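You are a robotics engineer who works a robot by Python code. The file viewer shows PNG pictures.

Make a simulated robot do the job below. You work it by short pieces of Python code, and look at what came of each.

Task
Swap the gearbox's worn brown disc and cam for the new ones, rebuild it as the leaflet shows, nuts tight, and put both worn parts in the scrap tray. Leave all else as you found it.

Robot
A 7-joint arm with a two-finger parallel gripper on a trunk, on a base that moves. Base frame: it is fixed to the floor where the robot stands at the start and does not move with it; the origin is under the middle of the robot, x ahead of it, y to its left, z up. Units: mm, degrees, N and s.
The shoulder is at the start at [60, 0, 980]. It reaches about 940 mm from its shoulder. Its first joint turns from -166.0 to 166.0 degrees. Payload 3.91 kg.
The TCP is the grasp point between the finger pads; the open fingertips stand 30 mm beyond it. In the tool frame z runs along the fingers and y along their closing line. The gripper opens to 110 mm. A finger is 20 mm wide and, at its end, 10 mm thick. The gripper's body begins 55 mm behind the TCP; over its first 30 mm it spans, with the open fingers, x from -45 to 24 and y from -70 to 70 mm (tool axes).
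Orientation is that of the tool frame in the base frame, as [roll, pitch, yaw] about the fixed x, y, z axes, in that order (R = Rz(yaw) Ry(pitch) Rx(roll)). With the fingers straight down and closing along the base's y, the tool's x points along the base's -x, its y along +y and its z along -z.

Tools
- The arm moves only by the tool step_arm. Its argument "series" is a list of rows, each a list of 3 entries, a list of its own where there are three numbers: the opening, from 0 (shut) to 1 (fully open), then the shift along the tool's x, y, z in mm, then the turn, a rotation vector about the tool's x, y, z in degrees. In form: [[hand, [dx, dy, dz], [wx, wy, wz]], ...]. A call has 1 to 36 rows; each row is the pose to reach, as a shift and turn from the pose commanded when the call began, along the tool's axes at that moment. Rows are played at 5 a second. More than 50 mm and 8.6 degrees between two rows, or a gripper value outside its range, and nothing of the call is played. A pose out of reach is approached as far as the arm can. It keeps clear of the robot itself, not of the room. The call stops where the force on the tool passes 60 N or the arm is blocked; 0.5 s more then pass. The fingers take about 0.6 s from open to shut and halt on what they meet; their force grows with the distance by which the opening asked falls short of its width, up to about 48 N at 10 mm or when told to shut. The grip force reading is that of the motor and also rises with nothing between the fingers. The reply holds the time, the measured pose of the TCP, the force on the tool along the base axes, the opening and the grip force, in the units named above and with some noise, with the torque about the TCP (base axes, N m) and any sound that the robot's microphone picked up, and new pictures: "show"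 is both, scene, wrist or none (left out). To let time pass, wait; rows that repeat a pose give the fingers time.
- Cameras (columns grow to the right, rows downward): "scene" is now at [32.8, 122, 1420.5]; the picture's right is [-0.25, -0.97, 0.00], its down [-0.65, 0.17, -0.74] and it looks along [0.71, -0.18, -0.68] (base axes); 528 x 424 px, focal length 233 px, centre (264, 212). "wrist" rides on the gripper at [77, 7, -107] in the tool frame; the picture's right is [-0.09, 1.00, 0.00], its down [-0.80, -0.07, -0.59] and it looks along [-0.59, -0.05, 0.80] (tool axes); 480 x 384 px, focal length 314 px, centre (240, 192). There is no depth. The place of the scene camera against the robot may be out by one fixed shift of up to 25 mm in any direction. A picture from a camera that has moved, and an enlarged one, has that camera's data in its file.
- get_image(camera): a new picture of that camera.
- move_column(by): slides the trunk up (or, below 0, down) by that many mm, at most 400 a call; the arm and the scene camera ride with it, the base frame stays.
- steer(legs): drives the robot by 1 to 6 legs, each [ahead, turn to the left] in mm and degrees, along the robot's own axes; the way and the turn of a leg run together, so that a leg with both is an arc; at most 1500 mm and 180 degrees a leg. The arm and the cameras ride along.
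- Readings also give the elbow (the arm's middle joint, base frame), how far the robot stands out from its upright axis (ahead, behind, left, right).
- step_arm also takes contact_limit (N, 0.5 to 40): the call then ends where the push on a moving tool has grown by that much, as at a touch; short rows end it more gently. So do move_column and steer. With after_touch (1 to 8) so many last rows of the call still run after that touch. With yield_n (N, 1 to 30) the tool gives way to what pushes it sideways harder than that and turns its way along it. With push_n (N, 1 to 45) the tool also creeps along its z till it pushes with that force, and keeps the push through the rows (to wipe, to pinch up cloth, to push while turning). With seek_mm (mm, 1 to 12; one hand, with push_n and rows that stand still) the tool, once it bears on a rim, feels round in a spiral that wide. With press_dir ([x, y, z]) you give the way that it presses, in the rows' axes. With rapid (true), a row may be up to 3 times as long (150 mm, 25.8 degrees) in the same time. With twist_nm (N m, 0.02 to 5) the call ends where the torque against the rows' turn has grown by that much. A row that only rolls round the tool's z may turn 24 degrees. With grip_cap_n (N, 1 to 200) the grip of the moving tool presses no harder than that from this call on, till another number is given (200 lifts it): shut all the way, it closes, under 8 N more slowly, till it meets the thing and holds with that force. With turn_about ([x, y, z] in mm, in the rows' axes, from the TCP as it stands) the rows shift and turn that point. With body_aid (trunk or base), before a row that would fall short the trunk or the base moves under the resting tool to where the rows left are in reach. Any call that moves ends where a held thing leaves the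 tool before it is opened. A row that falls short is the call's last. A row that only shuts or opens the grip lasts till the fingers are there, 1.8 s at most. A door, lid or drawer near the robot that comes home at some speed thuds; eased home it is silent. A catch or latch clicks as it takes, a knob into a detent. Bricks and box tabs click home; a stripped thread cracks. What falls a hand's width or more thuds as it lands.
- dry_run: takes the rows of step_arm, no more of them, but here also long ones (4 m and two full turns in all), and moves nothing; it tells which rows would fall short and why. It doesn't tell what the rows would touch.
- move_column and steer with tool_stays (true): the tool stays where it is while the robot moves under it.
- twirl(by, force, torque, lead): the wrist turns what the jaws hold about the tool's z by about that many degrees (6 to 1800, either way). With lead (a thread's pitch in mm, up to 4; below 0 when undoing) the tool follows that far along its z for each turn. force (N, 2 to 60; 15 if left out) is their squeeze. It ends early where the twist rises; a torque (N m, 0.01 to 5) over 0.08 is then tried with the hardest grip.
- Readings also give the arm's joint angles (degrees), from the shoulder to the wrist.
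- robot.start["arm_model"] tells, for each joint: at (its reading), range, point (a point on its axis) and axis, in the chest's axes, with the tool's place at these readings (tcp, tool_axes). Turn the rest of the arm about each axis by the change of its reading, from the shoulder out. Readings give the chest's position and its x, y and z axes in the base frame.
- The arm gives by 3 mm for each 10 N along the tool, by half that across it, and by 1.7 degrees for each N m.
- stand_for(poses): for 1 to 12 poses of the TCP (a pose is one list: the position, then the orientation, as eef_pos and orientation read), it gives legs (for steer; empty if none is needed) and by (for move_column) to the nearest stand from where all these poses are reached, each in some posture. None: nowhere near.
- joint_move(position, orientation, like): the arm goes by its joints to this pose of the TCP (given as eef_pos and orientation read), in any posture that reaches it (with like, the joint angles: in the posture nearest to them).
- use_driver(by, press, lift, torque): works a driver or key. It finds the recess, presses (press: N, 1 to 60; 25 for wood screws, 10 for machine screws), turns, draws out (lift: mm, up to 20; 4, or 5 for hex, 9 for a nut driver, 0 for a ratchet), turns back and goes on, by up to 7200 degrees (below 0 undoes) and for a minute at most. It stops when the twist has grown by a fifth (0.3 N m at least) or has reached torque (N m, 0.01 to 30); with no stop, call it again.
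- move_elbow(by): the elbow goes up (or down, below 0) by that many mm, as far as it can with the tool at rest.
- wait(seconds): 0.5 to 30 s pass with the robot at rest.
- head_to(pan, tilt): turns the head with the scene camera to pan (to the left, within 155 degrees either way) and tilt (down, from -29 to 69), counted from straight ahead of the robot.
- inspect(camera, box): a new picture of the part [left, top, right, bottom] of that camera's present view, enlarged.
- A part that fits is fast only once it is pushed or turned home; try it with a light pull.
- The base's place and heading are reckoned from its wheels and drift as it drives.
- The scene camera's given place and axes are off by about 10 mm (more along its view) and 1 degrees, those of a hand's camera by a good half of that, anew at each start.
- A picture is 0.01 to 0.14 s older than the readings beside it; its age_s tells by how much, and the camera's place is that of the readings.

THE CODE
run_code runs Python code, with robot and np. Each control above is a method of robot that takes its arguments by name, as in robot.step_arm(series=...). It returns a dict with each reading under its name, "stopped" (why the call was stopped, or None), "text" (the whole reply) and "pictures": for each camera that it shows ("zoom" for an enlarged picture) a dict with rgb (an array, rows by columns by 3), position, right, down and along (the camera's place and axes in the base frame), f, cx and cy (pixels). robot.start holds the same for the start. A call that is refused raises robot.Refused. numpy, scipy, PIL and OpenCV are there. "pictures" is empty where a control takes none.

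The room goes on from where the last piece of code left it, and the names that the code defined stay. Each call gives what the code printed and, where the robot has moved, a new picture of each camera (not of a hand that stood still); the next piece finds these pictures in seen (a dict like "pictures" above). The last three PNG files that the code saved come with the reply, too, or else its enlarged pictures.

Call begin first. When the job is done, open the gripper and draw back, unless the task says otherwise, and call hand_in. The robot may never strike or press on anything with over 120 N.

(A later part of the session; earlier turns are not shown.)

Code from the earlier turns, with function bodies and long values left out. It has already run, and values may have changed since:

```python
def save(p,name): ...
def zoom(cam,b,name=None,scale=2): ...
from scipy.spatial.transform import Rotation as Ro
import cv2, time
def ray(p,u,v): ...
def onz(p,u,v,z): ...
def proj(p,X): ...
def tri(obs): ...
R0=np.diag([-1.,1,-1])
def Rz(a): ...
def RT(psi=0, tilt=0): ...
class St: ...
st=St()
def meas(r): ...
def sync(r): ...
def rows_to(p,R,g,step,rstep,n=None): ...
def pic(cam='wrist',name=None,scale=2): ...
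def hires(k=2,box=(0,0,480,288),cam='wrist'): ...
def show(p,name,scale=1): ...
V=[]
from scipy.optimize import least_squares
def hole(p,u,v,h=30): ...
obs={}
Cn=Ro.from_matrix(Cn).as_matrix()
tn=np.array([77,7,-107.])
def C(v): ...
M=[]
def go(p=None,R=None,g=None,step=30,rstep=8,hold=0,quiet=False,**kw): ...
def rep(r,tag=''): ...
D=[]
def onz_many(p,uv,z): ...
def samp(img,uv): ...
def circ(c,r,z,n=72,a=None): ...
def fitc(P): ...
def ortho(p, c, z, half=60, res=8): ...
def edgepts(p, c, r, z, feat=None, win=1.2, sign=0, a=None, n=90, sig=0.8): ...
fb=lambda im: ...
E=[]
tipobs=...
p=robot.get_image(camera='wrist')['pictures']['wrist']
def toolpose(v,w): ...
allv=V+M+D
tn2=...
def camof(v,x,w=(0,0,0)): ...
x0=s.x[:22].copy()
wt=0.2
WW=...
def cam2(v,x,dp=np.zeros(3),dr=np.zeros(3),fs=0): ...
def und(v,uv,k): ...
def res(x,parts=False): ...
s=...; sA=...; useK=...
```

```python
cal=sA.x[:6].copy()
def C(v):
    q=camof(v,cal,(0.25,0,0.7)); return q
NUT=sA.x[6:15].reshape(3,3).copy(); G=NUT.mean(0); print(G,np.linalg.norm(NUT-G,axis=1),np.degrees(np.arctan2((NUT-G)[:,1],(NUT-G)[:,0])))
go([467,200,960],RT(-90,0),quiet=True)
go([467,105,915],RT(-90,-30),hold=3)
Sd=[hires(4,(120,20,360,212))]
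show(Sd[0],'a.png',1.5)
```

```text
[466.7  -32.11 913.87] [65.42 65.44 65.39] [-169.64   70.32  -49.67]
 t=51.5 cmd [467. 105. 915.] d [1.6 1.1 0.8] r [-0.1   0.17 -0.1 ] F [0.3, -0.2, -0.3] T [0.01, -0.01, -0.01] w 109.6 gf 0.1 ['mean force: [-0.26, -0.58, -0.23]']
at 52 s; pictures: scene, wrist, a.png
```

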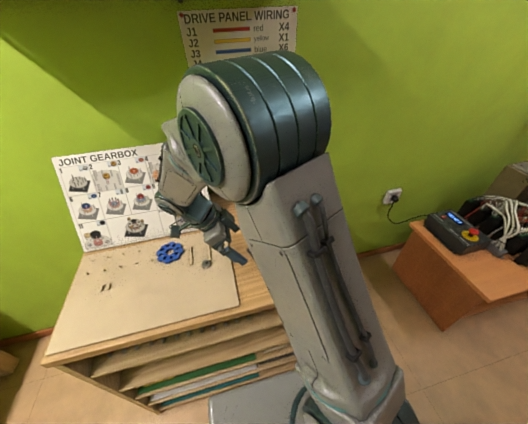

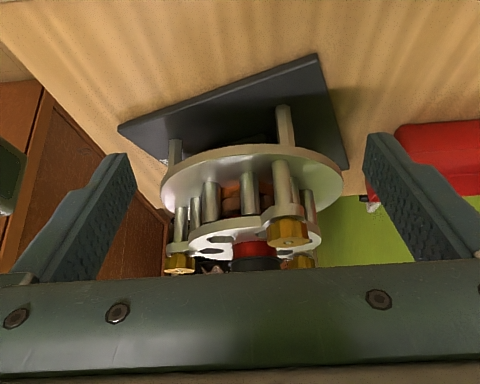

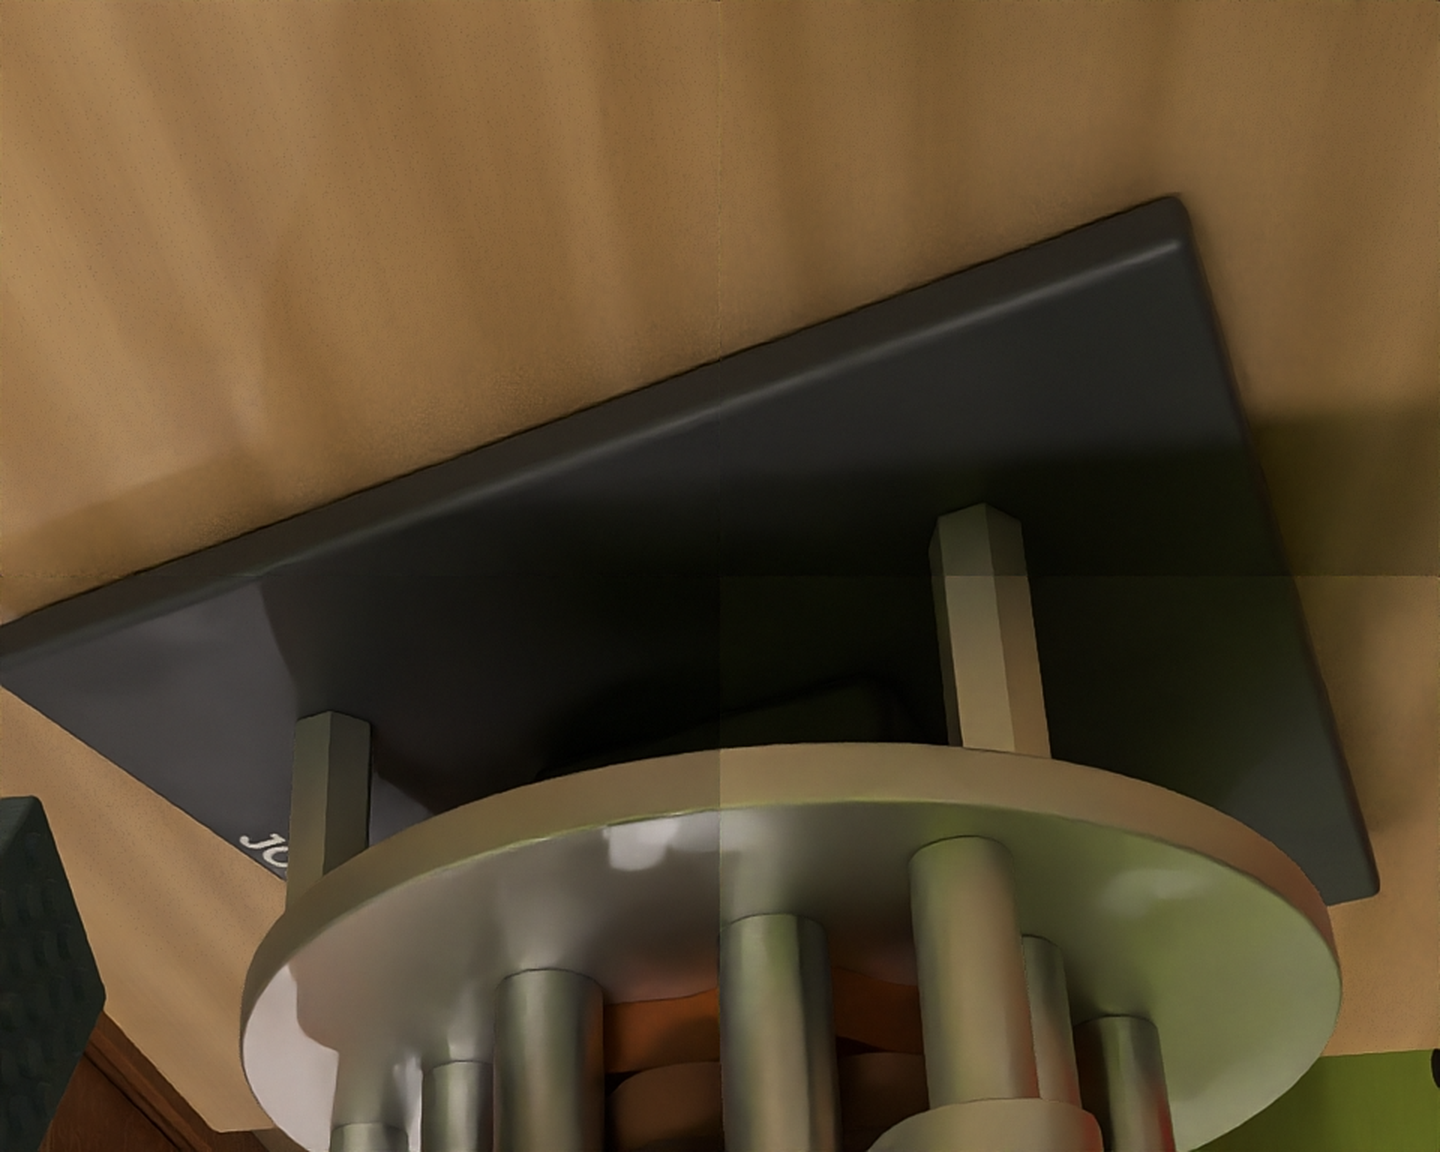

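```python
go([467,100,945],RT(-90,-30),hold=3)
Sd.append(hires(4,(135,100,375,292)))
def vplane(p,c,n,half=(85,60),zc=880,res=8):
    # orthophoto on vertical plane through c with horizontal in-plane direction n
    w,h=int(2*half[0]*res),int(2*half[1]*res)
    s=(np.arange(w)+.5)/res-half[0]; z=zc+half[1]-(np.arange(h)+.5)/res
    X=np.stack([c[0]+n[0]*s[None]+0*z[:,None],c[1]+n[1]*s[None]+0*z[:,None],z[:,None]+0*s[None]],-1)
    uv=proj(p,X).astype(np.float32)-0.5
    return cv2.remap(p['rgb'],uv[...,0],uv[...,1],cv2.INTER_CUBIC)
def draw(p,circles,flip=True,gain=1.3,pts=()):
    im=np.clip(p['rgb'].astype(float)*gain,0,255).astype('uint8').copy()
    for c,r,z,col in circles:
        uv=proj(p,circ(c,r,z,60))
        for q in uv: cv2.circle(im,(int((q[0]-.5)*16),int((q[1]-.5)*16)),12,col,-1,cv2.LINE_AA,4)
    for X,col in pts:
        q=proj(p,X); cv2.circle(im,(int((q[0]-.5)*16),int((q[1]-.5)*16)),30,col,-1,cv2.LINE_AA,4)
    return im[::-1,::-1] if flip else im
cy_=(0,255,255); mg=(255,0,255); ye=(255,255,0)
show(draw(C(Sd[1]),[(NUT[1],12,913.9,cy_),(NUT[1],12,903.9,cy_),(G,20,924,mg),(G,75,862,ye),(G,52,902,ye)]),'a.png',1.5)
```

```text
t=52.6 cmd [467. 100. 945.] d [ 1.4  0.5 -1.7] r [-0.1   0.17 -0.  ] F [0.1, -0.1, 0.5] T [0.01, 0.0, 0.02] w 109.6 gf 0.0 ['mean force: [-0.39, -0.09, 0.16]']
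at 53 s; pictures: scene, wrist, a.png
```

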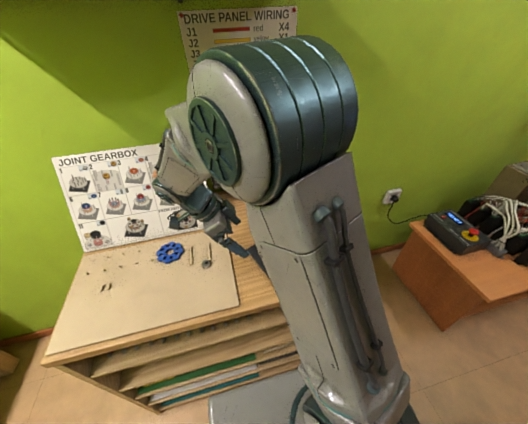

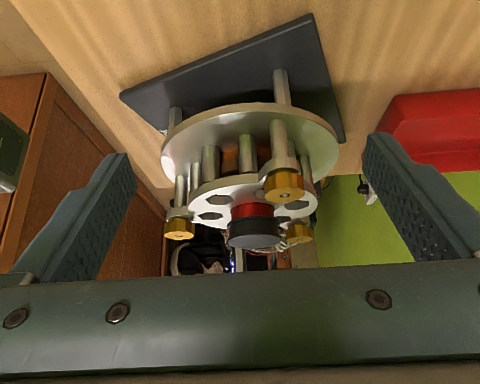

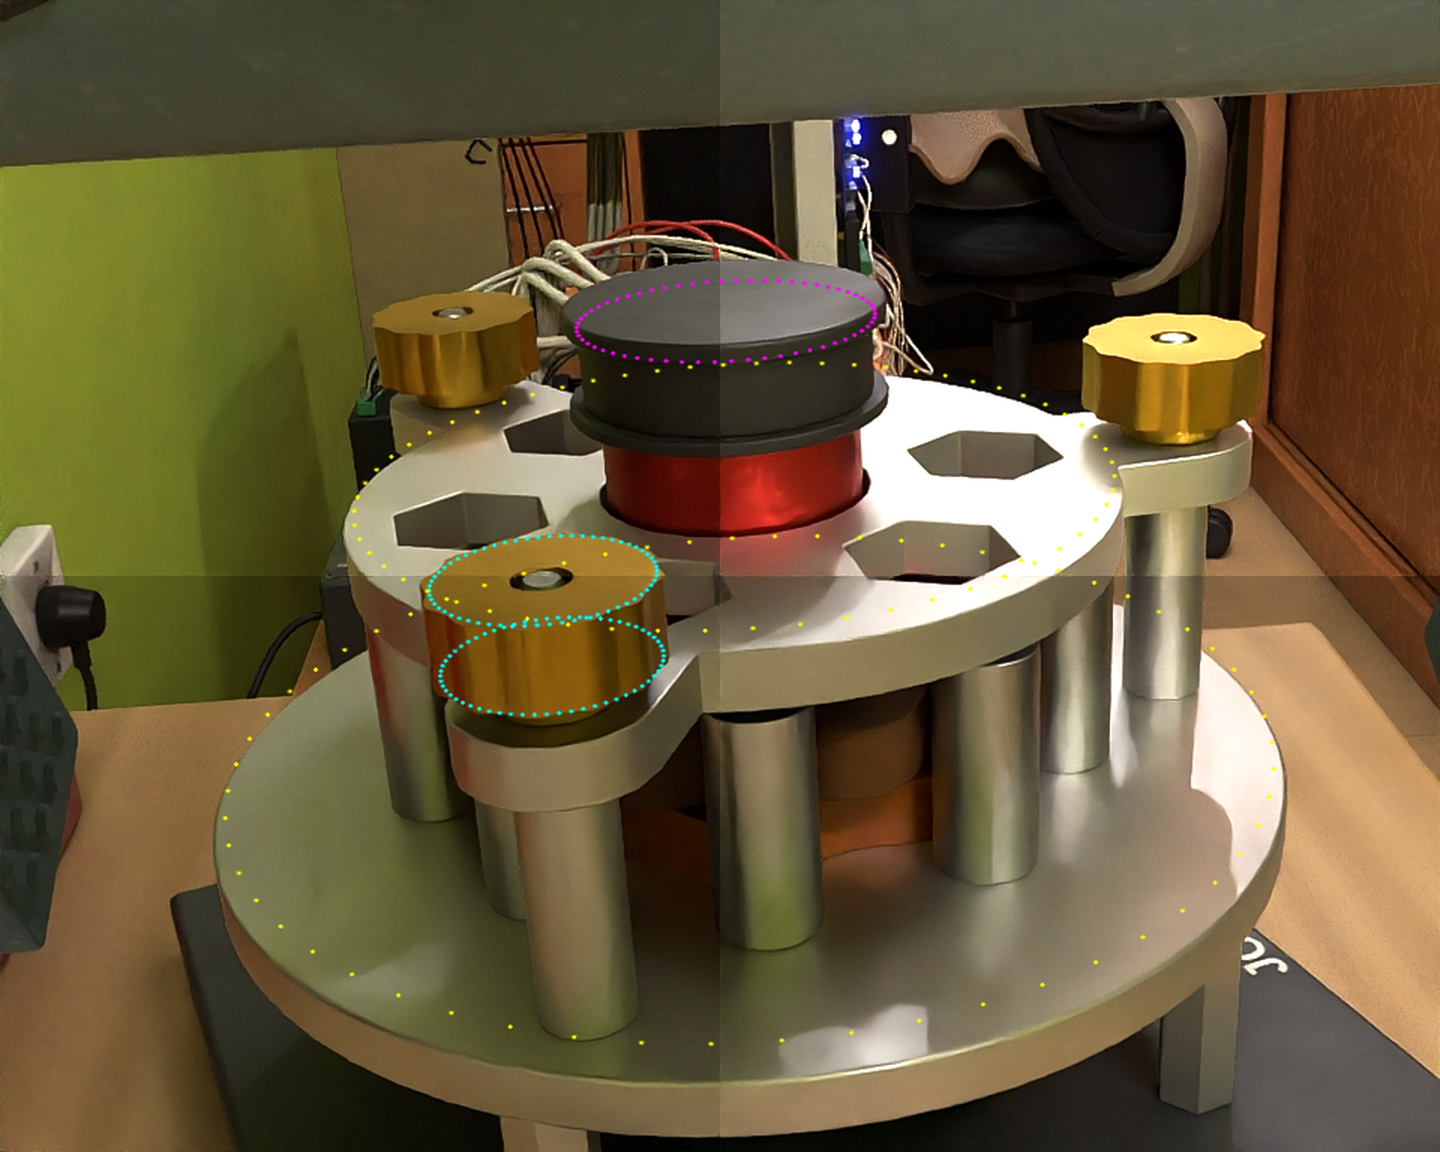

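```python
p=C(Sd[1])
def px(u,v,s=1.5,p=p): 
    H,Wd=p['rgb'].shape[:2]; return Wd-u/s,H-v/s
def oncyl(p,uv,c,r,far=False):
    o,d=ray(p,*uv); oc=o[:2]-c[:2]; a=d[:2]@d[:2]; b=2*oc@d[:2]; cc=oc@oc-r*r
    t=(-b+(1 if far else -1)*np.sqrt(b*b-4*a*cc))/(2*a); return o+t*d
def rad(p,uv,c):
    o,d=ray(p,*uv); n=np.array([-d[1],d[0]])/np.linalg.norm(d[:2]); t=(c[:2]-o[:2])@d[:2]/(d[:2]@d[:2]); return round(float((o[:2]-c[:2])@n),2),round(float((o+t*d)[2]),2)
print('knob',rad(p,px(562,318),G),rad(p,px(887,305),G),'waist',rad(p,px(580,370),G),rad(p,px(873,360),G),'red',rad(p,px(606,470),G),rad(p,px(861,455),G))
print('cover',rad(p,px(344,530),G),rad(p,px(1124,505),G),'plate',rad(p,px(214,840),G),rad(p,px(1286,790),G))
print('knob top',oncyl(p,px(728,345),G,21.5),oncyl(p,px(725,260),G,21.5,True),'bot',oncyl(p,px(730,455),G,21.5))
print('cover top',oncyl(p,px(760,652),G,53),'bot',oncyl(p,px(760,709),G,53))
print('plate top',oncyl(p,px(730,1080),G,75.5),'bot',oncyl(p,px(730,1137),G,75.5))
print('nut',rad(p,px(421,592),NUT[1]),rad(p,px(665,575),NUT[1]),'post',rad(p,px(520,900),NUT[1]),rad(p,px(628,900),NUT[1]), oncyl(p,px(588,1039),NUT[1],6))
print('nut bot',oncyl(p,px(550,716),NUT[1],12.3))
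print('roller bottoms',[onz(p,*px(*q),857) for q in [(772,950),(987,883),(1075,772),(432,822)]])
```

```text
knob (21.76, 925.81) (-21.61, 925.14) waist (20.04, 918.47) (-19.53, 917.55) red (17.77, 903.95) (-17.5, 903.97)
cover (53.44, 901.34) (-53.36, 898.33) plate (76.7, 862.63) (-76.85, 859.69)
knob top [467.04 -10.61 926.53] [465.97 -53.59 926.73] bot [467.63 -10.63 912.22]
cover top [466.08  20.89 899.45] bot [466.45  20.89 892.19]
plate top [472.74  43.15 857.39] bot [473.2   43.11 849.41]
nut (12.8, 914.17) (-12.81, 913.22) post (6.5, 874.88) (-5.67, 873.02) [488.71  35.51 858.81]
nut bot [488.41  41.8  903.81]
roller bottoms [array([466.63,  17.94, 857.  ]), array([437.82,   6.5 , 857.  ]), array([420.59, -20.83, 857.  ]), array([512.71, -19.95, 857.  ])]
at 53 s; pictures: none, as the robot has not moved
```

```python
MAT=808.4
def op(mm): return float(np.clip(mm/110,0,1))
def grip(n,hold=1,**kw):
    r=go(g=0,hold=hold,grip_cap_n=n,quiet=True,**kw); rep(r,'grip'); return r
def rel(d,**kw): return go(st.p+np.array(d,float),**kw)
def zpic(name=None,k=4,c=(250,185),scale=2,flip=False):
    w,h=480/k,384/k
    p=hires(k,(c[0]-w/2,c[1]-h/2,c[0]+w/2,c[1]+h/2))
    if name: show(p['rgb'][::-1,::-1] if flip else p,name,scale)
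    return p
go([467,100,1000],RT(-90,0),quiet=True)
go([G[0],G[1],990],RT(0),g=op(58),quiet=True,hold=1)
r=go([G[0],G[1],943.5],step=8,contact_limit=5,hold=2)
p=zpic(k=2.5); show(draw(C(p),[(G,21.7,926.6,mg)],flip=False),'a.png',2)
```

```text
t=59.1 cmd [466.7  -32.11 943.5 ] d [ 0.3   1.41 -0.9 ] r [ 0. -0. -0.] F [-0.7, 0.2, 0.1] T [0.0, 0.03, -0.03] w 58.1 gf 0.1 ['mean force: [-0.35, 0.04, -0.05]']
at 59 s; pictures: scene, wrist, a.png
```

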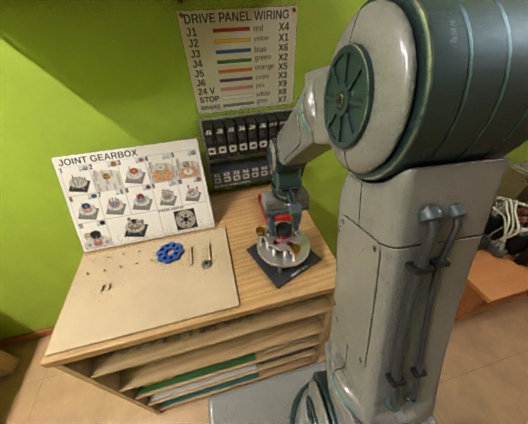

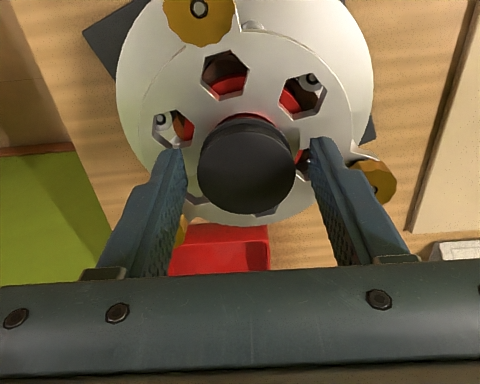

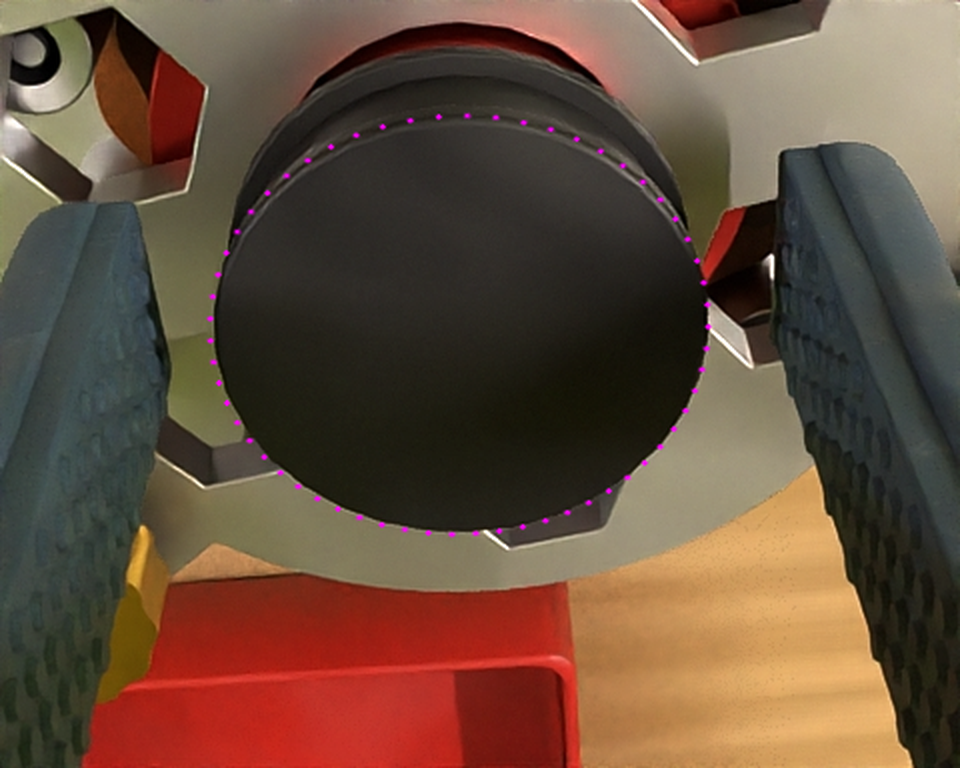

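```python
go([G[0],G[1],942.9],quiet=True)
grip(25,hold=2)
HP={}; HP['pulley0']=zpic(k=2.5)
r=rel([0,0,20],step=2,contact_limit=15,hold=2)
HP['pulley']=zpic('a.png',k=2.5)
```

```text
grip t=61.0 cmd [466.7  -32.11 942.9 ] d [1.2  1.71 0.2 ] r [ 0. -0. -0.] F [-0.7, 0.0, 0.6] T [0.0, 0.02, 0.0] w 42.8 gf 23.2 ['mean force: [0.0, -0.06, 0.12]']
 t=63.6 cmd [466.7  -32.11 962.9 ] d [-0.1   0.71 -1.6 ] r [ 0. -0. -0.] F [-0.4, 0.8, -0.6] T [0.02, -0.03, -0.03] w 42.8 gf 22.5 ['mean force: [-0.18, -0.48, -0.32]', 'heard: pop']
at 64 s; pictures: scene, wrist, a.png
```

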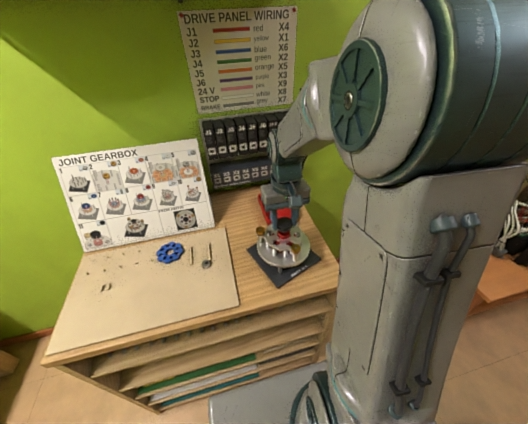

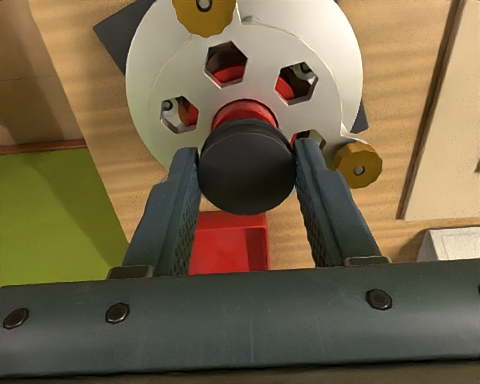

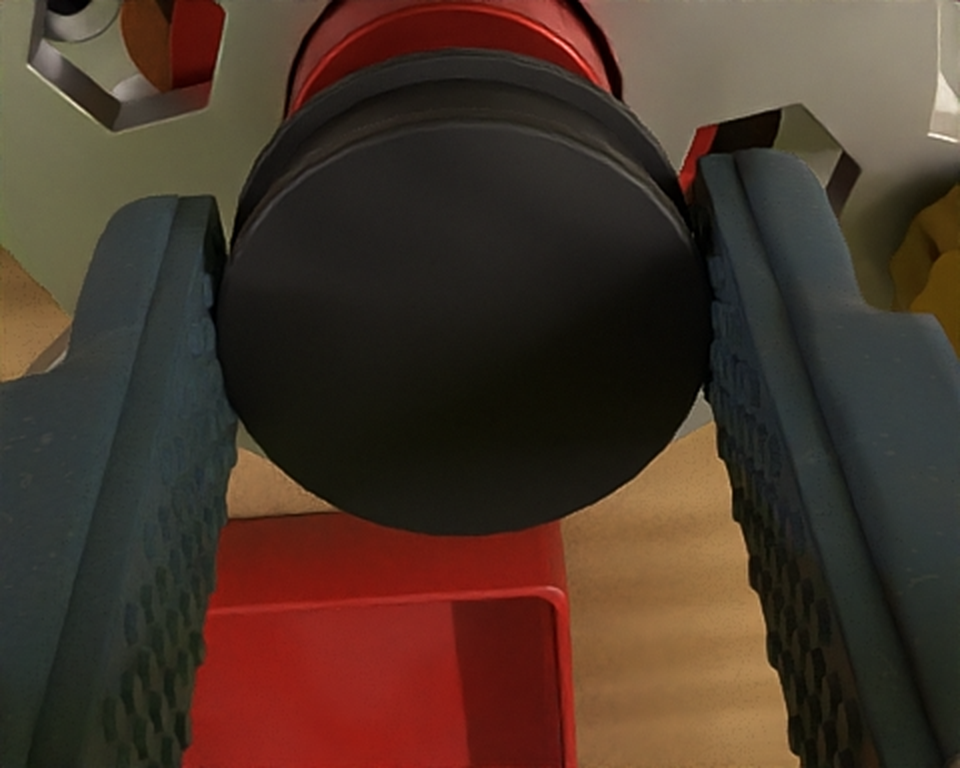

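```python
PARK={}
def place(name,xy,z,psi,openmm,over=8,travel=985,lim=2.5,up=45):
    go([st.p[0],st.p[1],max(travel,st.p[2])],quiet=True)
    go([xy[0],xy[1],max(travel,st.p[2])],RT(psi),quiet=True)
    go([xy[0],xy[1],z+over],quiet=True,step=25)
    r=go([xy[0],xy[1],z-2],step=1.5,contact_limit=lim,hold=1,quiet=True)
    if not r['stopped']: rep(r,'no touch')
    PARK[name]=(st.p.copy(),psi)
    go(g=op(openmm),hold=1,quiet=True)
    HP[name+'_parked']=zpic(k=2.5)
    rel([0,0,up],step=12,quiet=True)
place('pulley',(365,175),839.1,0,58)
show(HP['pulley_parked'],'a.png',2)
```

```text
t=70.1 cmd [365.  175.  838.9] d [0.6 0.1 0. ] r [ 0. -0. -0.] F [-0.1, -0.3, 1.1] T [0.02, 0.0, -0.03] w 42.8 gf 22.6 ["stopped in row 8: the force on the tool changed by as much as was asked; the commanded pose now lies on the row's line, as far along as the tool got"]
at 72 s; pictures: scene, wrist, a.png
```

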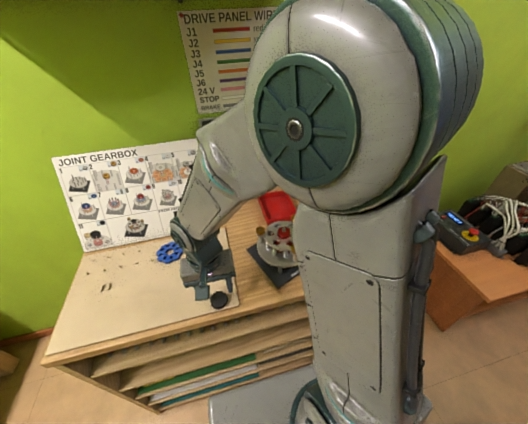

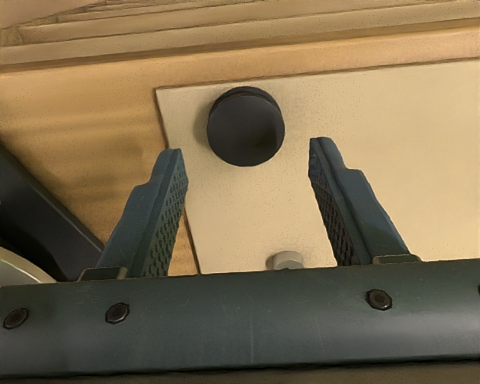

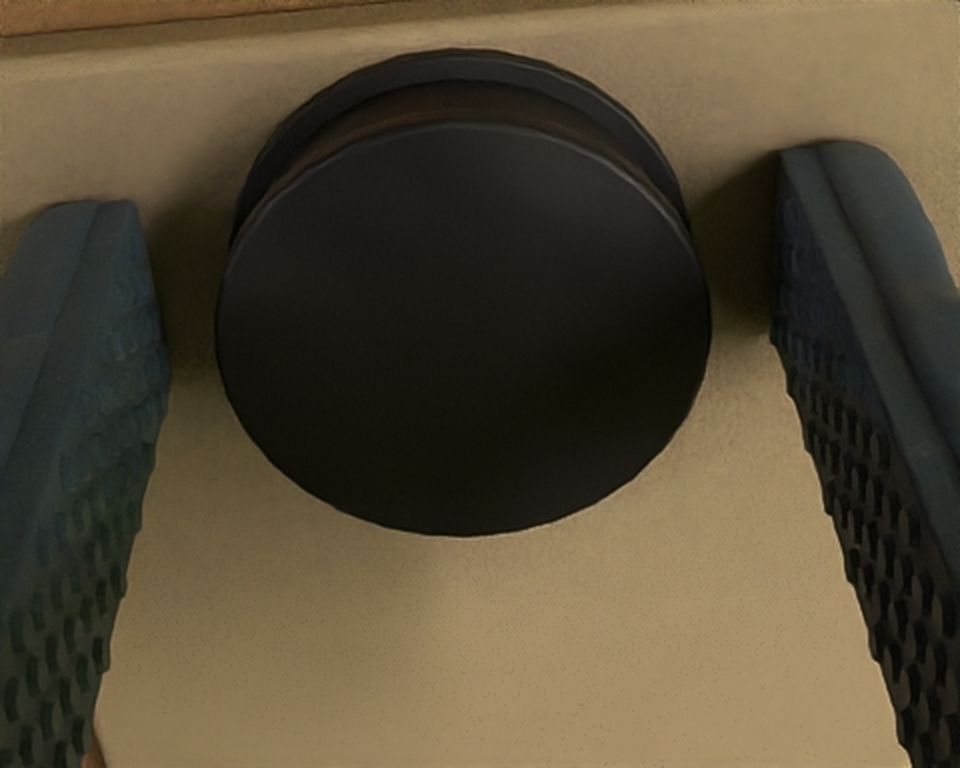

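```python
go([365,175,990],quiet=True)
go([G[0],G[1],990],RT(0,0),g=1,quiet=True)
go([G[0]+5,G[1],975],RT(0,20),quiet=True,hold=2)
Top0=hires(3,(80,0,400,256))
show(ortho(C(Top0),G,900,85,6),'a.png')
go([NUT[0][0],NUT[0][1],975],RT(0),g=op(38),quiet=True,hold=1)
r=go([NUT[0][0],NUT[0][1],934.7],step=8,contact_limit=5,hold=2)
p=zpic(k=4,c=(245,165)); show(draw(C(p),[(NUT[0],12.6,913.9,mg),(NUT[0],3,913.9,mg)],flip=False),'b.png',2)
```

```text
t=80.2 cmd [402.34 -43.88 934.7 ] d [-1.14  0.68 -0.9 ] r [-0.1  0.2  0. ] F [-0.5, -0.4, -0.4] T [0.0, -0.02, 0.01] w 38.0 gf 0.1 ['mean force: [-0.11, -0.12, -0.2]']
at 80 s; pictures: scene, wrist, a.png, b.png
```

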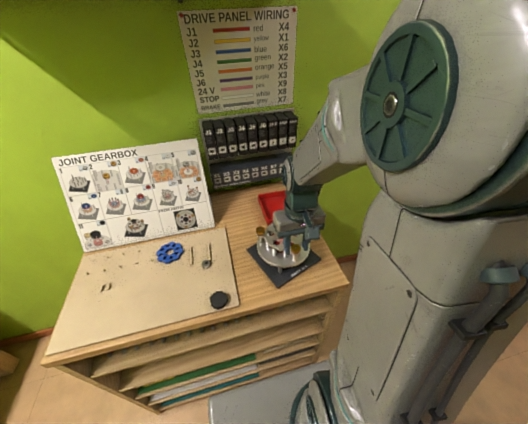

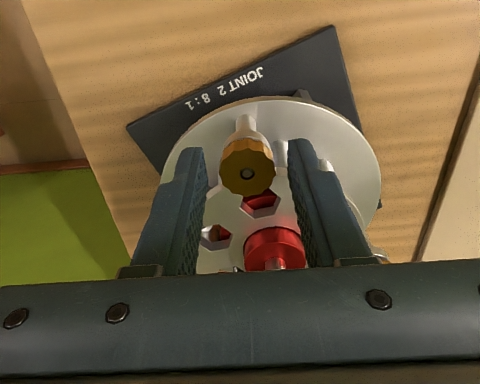

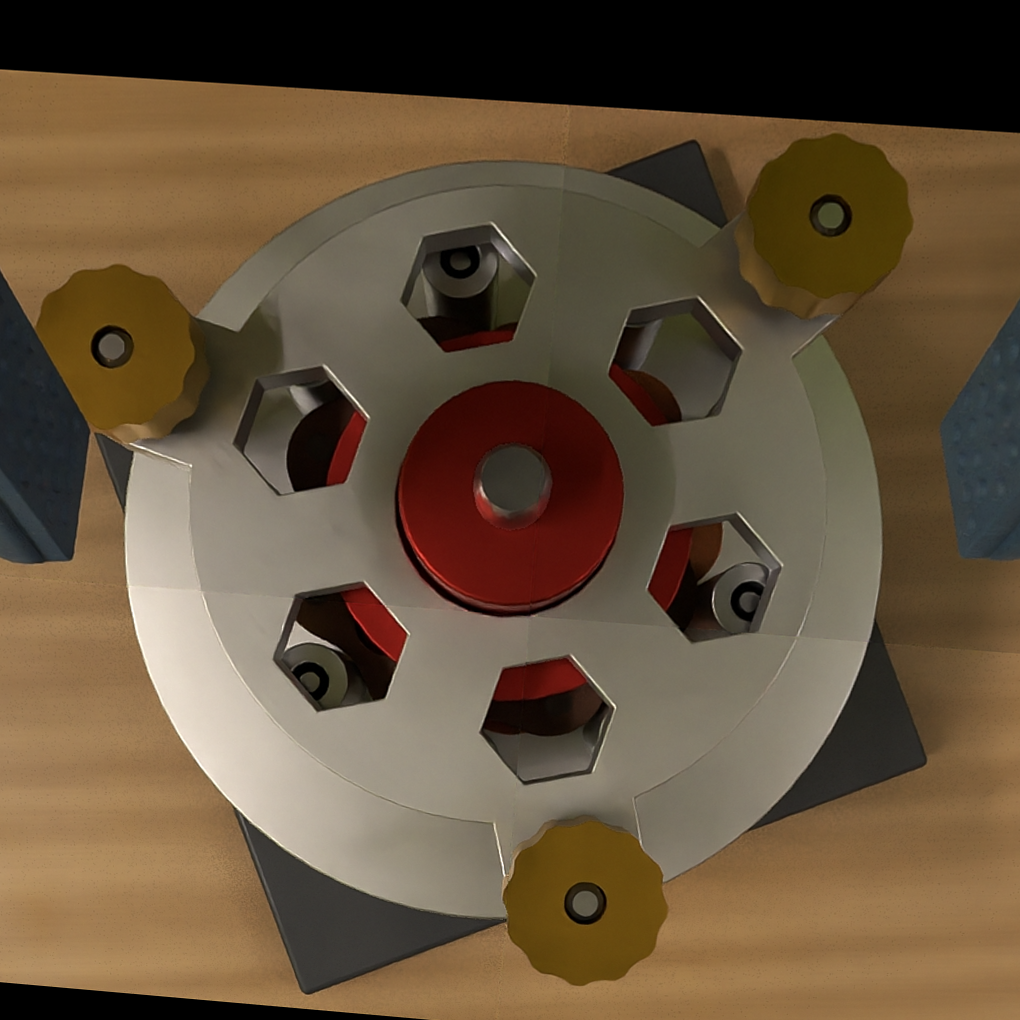

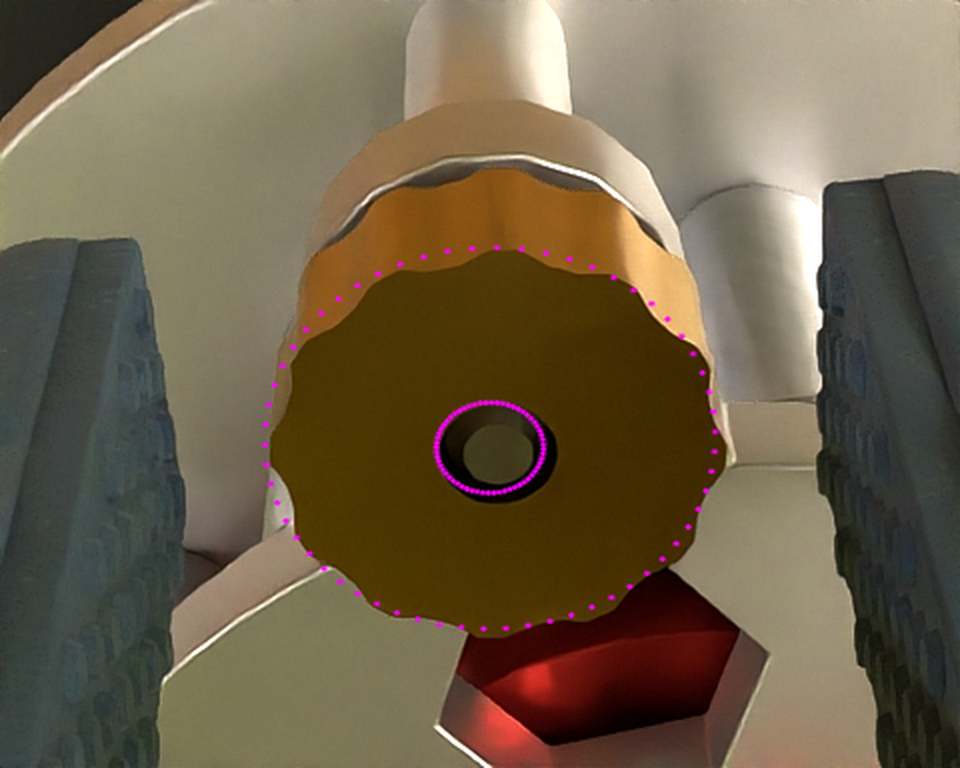

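```python
go(st.p+[0.3,0.3,0],RT(-9),quiet=True)
grip(200,hold=2)
for k in range(1,9):
    r=go(R=RT(-9+1.0*k),hold=2,quiet=True); print(k,r['ft_torque'],r['ft_force'],round(r['orientation'][2],1),r['width'])
r=go(R=RT(20),hold=2,rstep=4)
```

```text
grip t=82.0 cmd [402.64 -43.58 934.7 ] d [-1.34  1.38 -0.7 ] r [-0.26  0.24 -0.2 ] F [-0.2, -0.9, -1.0] T [0.04, 0.0, 0.03] w 23.7 gf 47.2 ['mean force: [-0.13, -0.54, 0.21]']
1 [0.02, 0.0, 0.09] [0.3, -1.2, 0.3] 172.0 23.7
2 [-0.01, -0.02, 0.08] [0.3, -0.4, 0.2] 173.2 23.1
3 [0.03, -0.04, 0.05] [0.2, 0.0, 0.6] 174.1 23.0
4 [0.09, -0.04, -0.06] [0.1, -0.3, -0.4] 174.6 23.0
5 [0.01, -0.03, -0.03] [-1.8, 0.1, 0.0] 175.6 22.8
6 [0.01, 0.01, -0.01] [-1.9, 0.2, 0.5] 176.8 22.8
7 [0.06, -0.01, -0.03] [-3.9, -0.9, 0.6] 177.6 22.8
8 [-0.03, -0.02, -0.12] [-3.6, -2.0, 0.2] 178.9 22.8
 t=89.3 cmd [402.64 -43.58 934.7 ] d [-1.74 -0.72 -0.7 ] r [-0.07  0.19 -0.4 ] F [-3.8, -3.0, 0.4] T [-0.02, 0.02, -0.04] w 22.8 gf 47.6 ['mean force: [-4.01, -2.99, 0.47]']
at 89 s; pictures: scene, wrist
```

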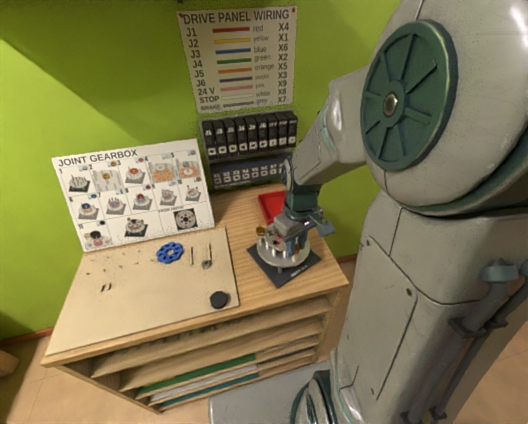

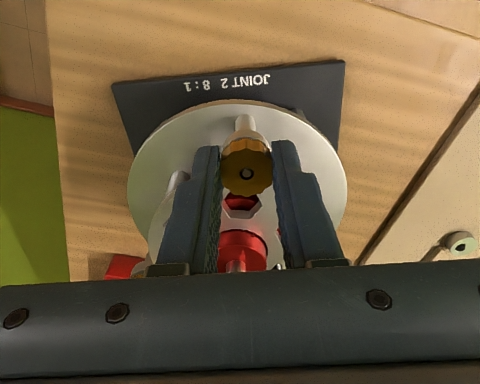

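```python
go(g=op(34),hold=1,quiet=True)
go([NUT[0][0],NUT[0][1],934.7],RT(0),hold=2,quiet=True)
N0=zpic(k=4,c=(245,165))
r=robot.twirl(by=-360,force=15,lead=-1.0); st.last=r; print(r['text'])
N1=zpic(k=4,c=(245,165))
show(np.hstack([N0['rgb'],N1['rgb']]),'a.png',1.5)
```

```text
clock: 123.9
eef_pos: [403.1, -44.6, 935.1]
orientation: [179.9, 0.2, -179.6]
ft_force: [-0.5, 0.0, 0.0]
mean force: [0.13, -0.09, 0.08]
ft_torque: [-0.01, -0.02, -0.01]
width: 39.2
grasp_force: 0.0
joint angles: [6.3, 4.5, -1.0, 129.7, 0.2, 45.6, -7.8]
elbow: [125.8, -9.6, 1356.4]
trunk travel left (down, up): [-426.0, 184.0]
robot x, y, heading: [0.3, 0.6, -0.1]
stands out: [453.0, 250.0, 258.0, 258.0]
chest position: [-0.1, -0.6, 980.5]
chest axes: [[1.0, 0.0, 0.0], [0.0, 1.0, -0.0001], [0.0, 0.0001, 1.0]]
head pan, tilt: [-14.4, 42.5]
fingers rolled: -360.0
strokes: 4
at 124 s; pictures: scene, wrist, a.png
```

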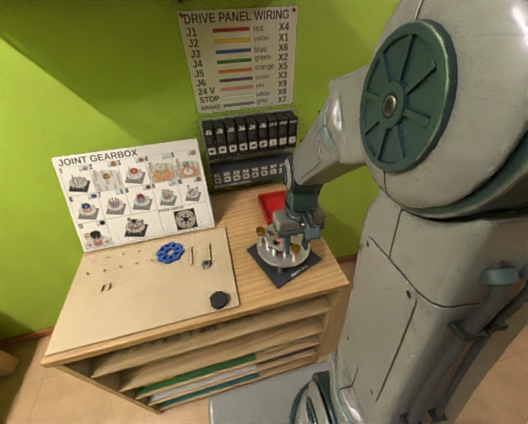

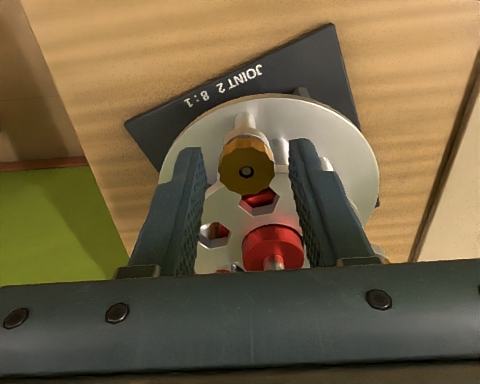

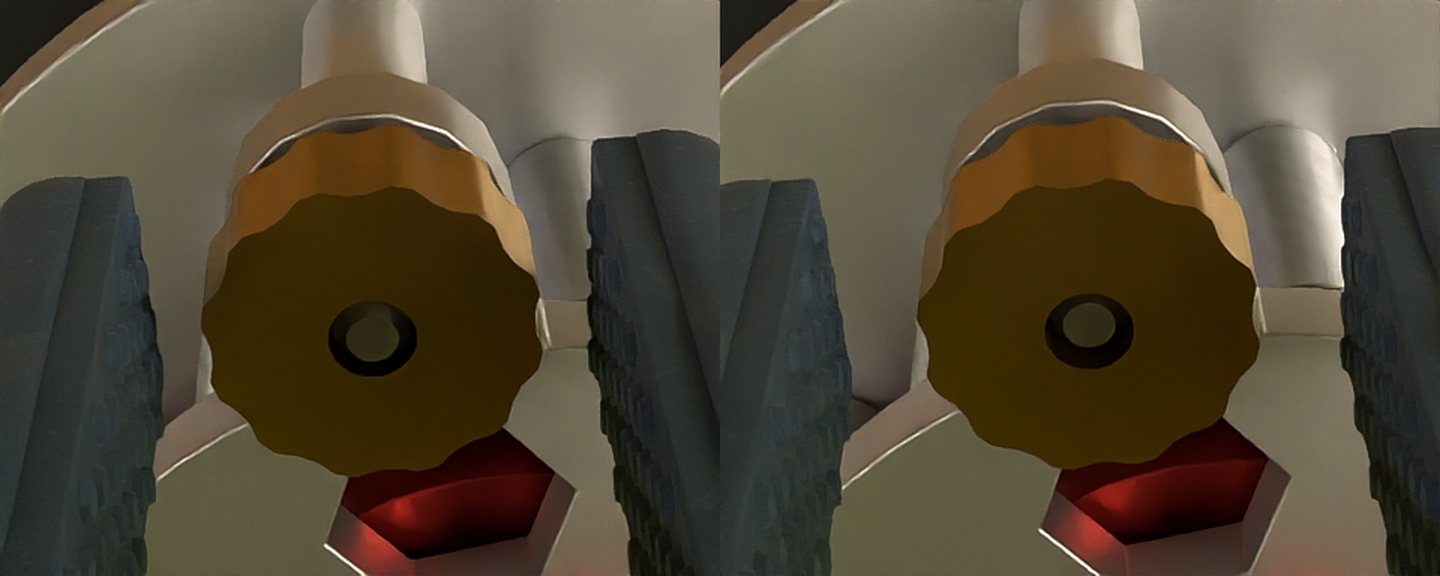

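```python
t0=time.time()
r=robot.twirl(by=-1800,force=15,lead=-1.0); st.last=r; rep(r); print(time.time()-t0)
N2=zpic('a.png',k=4,c=(245,165))
```

```text
t=195.6 cmd [402.34 -43.88 934.7 ] d [0.56 0.68 1.9 ] r [  0.49  -0.18 139.8 ] F [-0.7, 0.3, -0.1] T [-0.02, 0.04, 0.01] w 39.9 gf 0.1 ['mean force: [-0.19, -0.07, 0.12]', 'fingers rolled: -1040.0', 'strokes: 7']
79.88350772857666
at 196 s; pictures: scene, wrist, a.png
```

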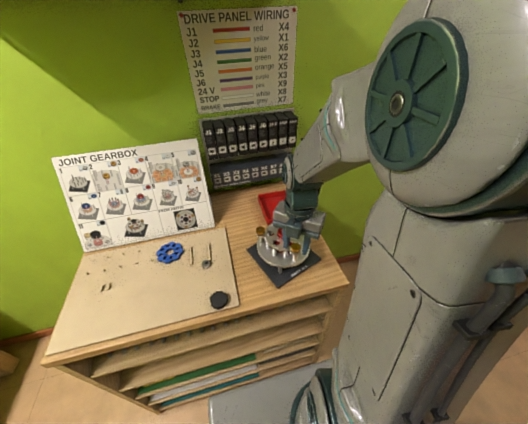

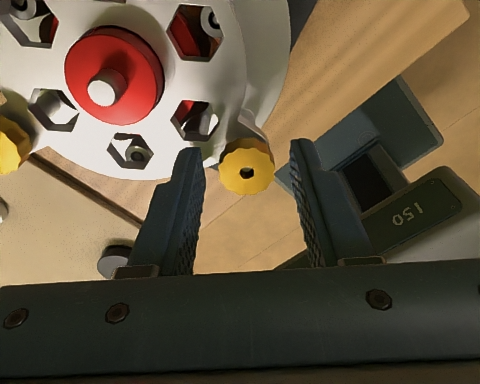

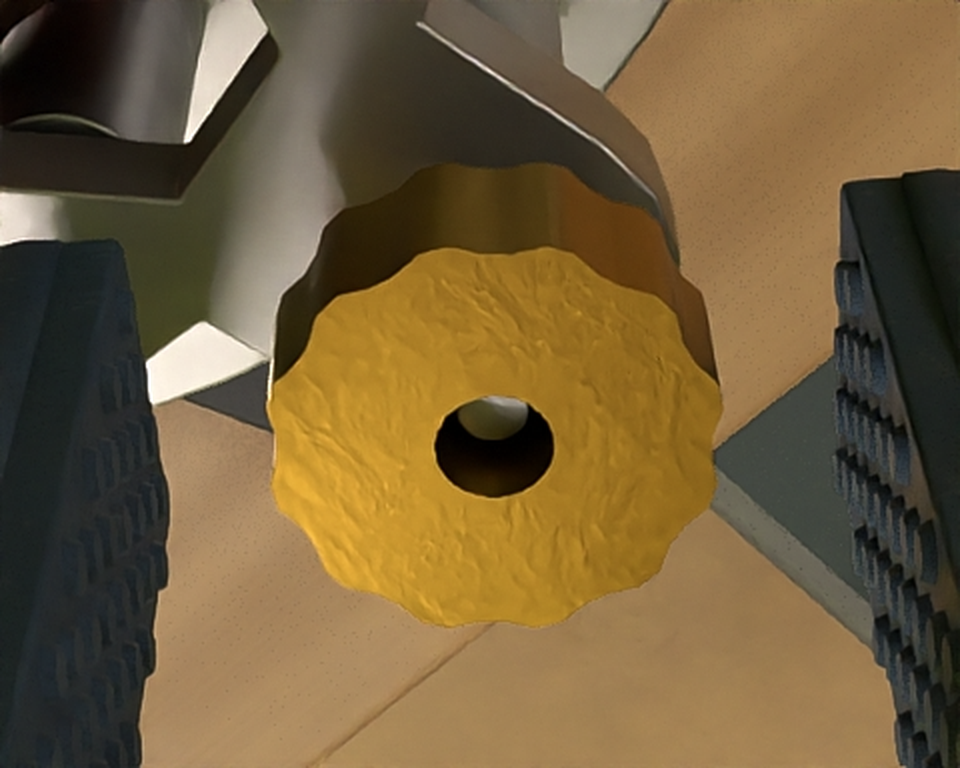

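```python
def psi_of(R): 
    M_=R@R0.T; return float(np.degrees(np.arctan2(M_[1,0],M_[0,0])))
def twirl(**kw):
    r=robot.twirl(**kw); st.last=r
    p,R=meas(r); st.p=np.array([st.p[0],st.p[1],p[2]]); st.R=RT(psi_of(R)); st.g=op(r['width'])
    rep(r,'twirl psi=%.1f'%psi_of(R)); return r
print(r['text'])
r=twirl(by=-1800,force=15,lead=-1.0); print(r['text'])
N2=zpic('a.png',k=4,c=(245,165))
```

```text
clock: 195.6
eef_pos: [402.9, -43.2, 936.6]
orientation: [180.0, 0.4, -40.2]
ft_force: [-0.7, 0.3, -0.1]
mean force: [-0.19, -0.07, 0.12]
ft_torque: [-0.02, 0.04, 0.01]
width: 39.9
grasp_force: 0.1
joint angles: [12.4, 4.6, 5.3, 129.2, -0.2, 46.7, -147.0]
elbow: [127.0, -9.9, 1357.7]
trunk travel left (down, up): [-426.0, 184.0]
robot x, y, heading: [0.3, 0.6, -0.1]
stands out: [484.0, 250.0, 258.0, 258.0]
chest position: [-0.1, -0.6, 980.5]
chest axes: [[1.0, 0.0, 0.0], [0.0, 1.0, -0.0001], [0.0, 0.0001, 1.0]]
head pan, tilt: [-14.4, 42.5]
fingers rolled: -1040.0
strokes: 7
twirl psi=139.9 t=212.0 cmd [402.34 -43.88 942.3 ] d [0.56 1.68 0.  ] r [0.18 0.37 0.  ] F [0.2, -0.8, 0.8] T [-0.01, 0.01, -0.02] w 24.7 gf 12.8 ['fingers rolled: -180.0', 'strokes: 2', 'stopped: it has come off its thread and is still held']
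clock: 212.0
eef_pos: [402.9, -42.2, 942.3]
orientation: [179.9, 0.4, -40.1]
ft_force: [0.2, -0.8, 0.8]
ft_torque: [-0.01, 0.01, -0.02]
width: 24.7
grasp_force: 12.8
joint angles: [12.3, 4.2, 5.3, 128.6, -0.4, 47.8, -146.8]
elbow: [121.1, -12.2, 1358.2]
trunk travel left (down, up): [-426.0, 184.0]
robot x, y, heading: [0.3, 0.6, -0.1]
stands out: [485.0, 250.0, 258.0, 258.0]
chest position: [-0.1, -0.6, 980.5]
chest axes: [[1.0, 0.0, 0.0], [0.0, 1.0, -0.0001], [0.0, 0.0001, 1.0]]
head pan, tilt: [-14.4, 42.5]
fingers rolled: -180.0
strokes: 2
stopped: it has come off its thread and is still held
at 212 s; pictures: scene, wrist, a.png
```

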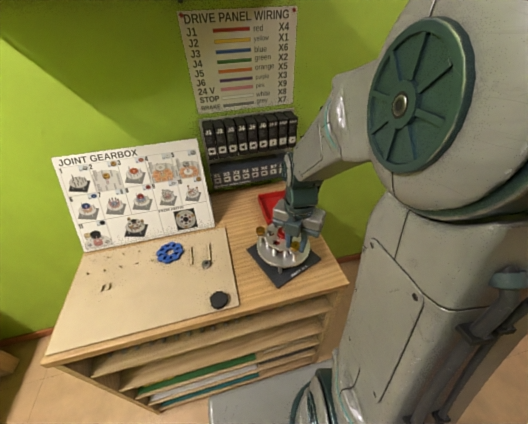

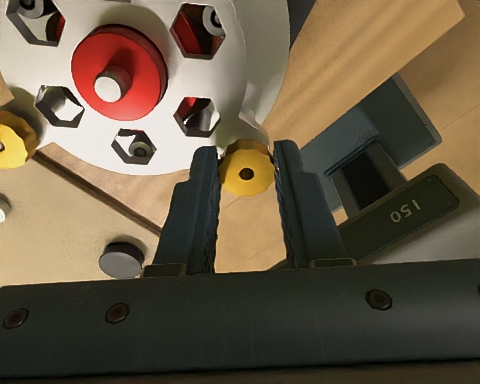

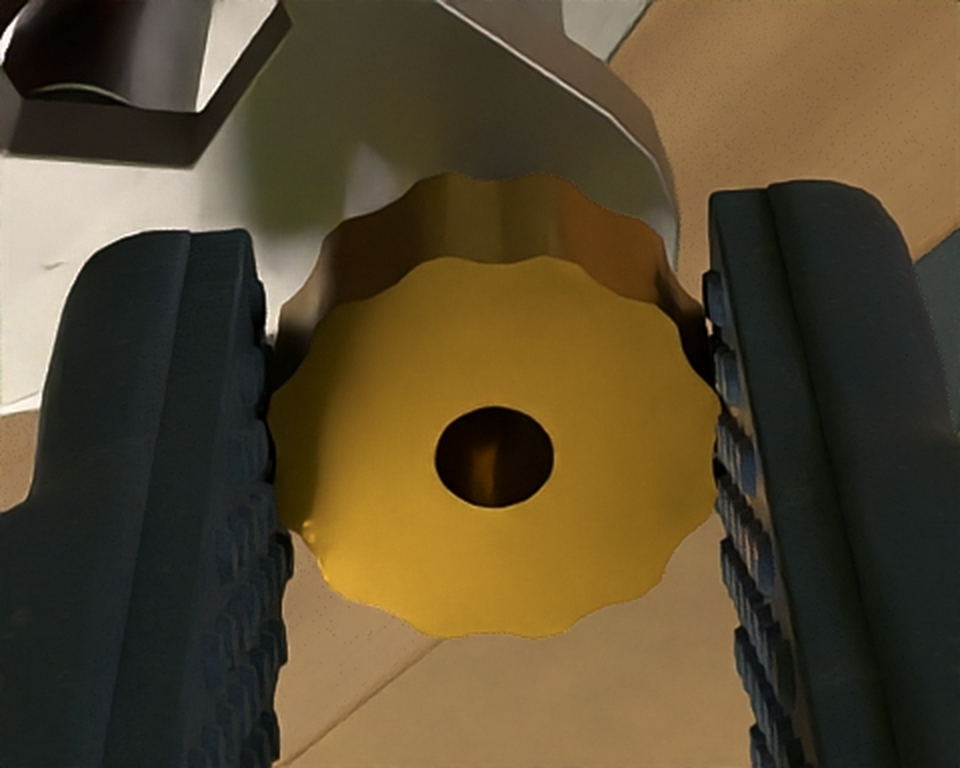

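```python
st.g=0
r=rel([0,0,16],step=2,contact_limit=6,hold=1,grip_cap_n=20)
if not r['stopped']:
    HP['nutA']=zpic(k=4,c=(245,165))
    place('nutA',(360,240),MAT+34.7,0,40)
    show(np.hstack([HP['nutA']['rgb'],HP['nutA_parked']['rgb']]),'a.png',1.5)
```

```text
t=214.0 cmd [402.34 -43.88 958.3 ] d [ 1.86  0.58 -0.1 ] r [ 0.25  0.45 -0.1 ] F [-0.7, 0.2, -0.4] T [-0.04, 0.04, -0.02] w 24.6 gf 18.4 []
no touch t=222.2 cmd [360.  240.  841.1] d [-0.7  0.4  0.5] r [ 0.4  0.5 -0. ] F [0.6, -0.1, -0.1] T [0.03, -0.01, 0.01] w 24.6 gf 18.3 []
at 224 s; pictures: scene, wrist, a.png
```

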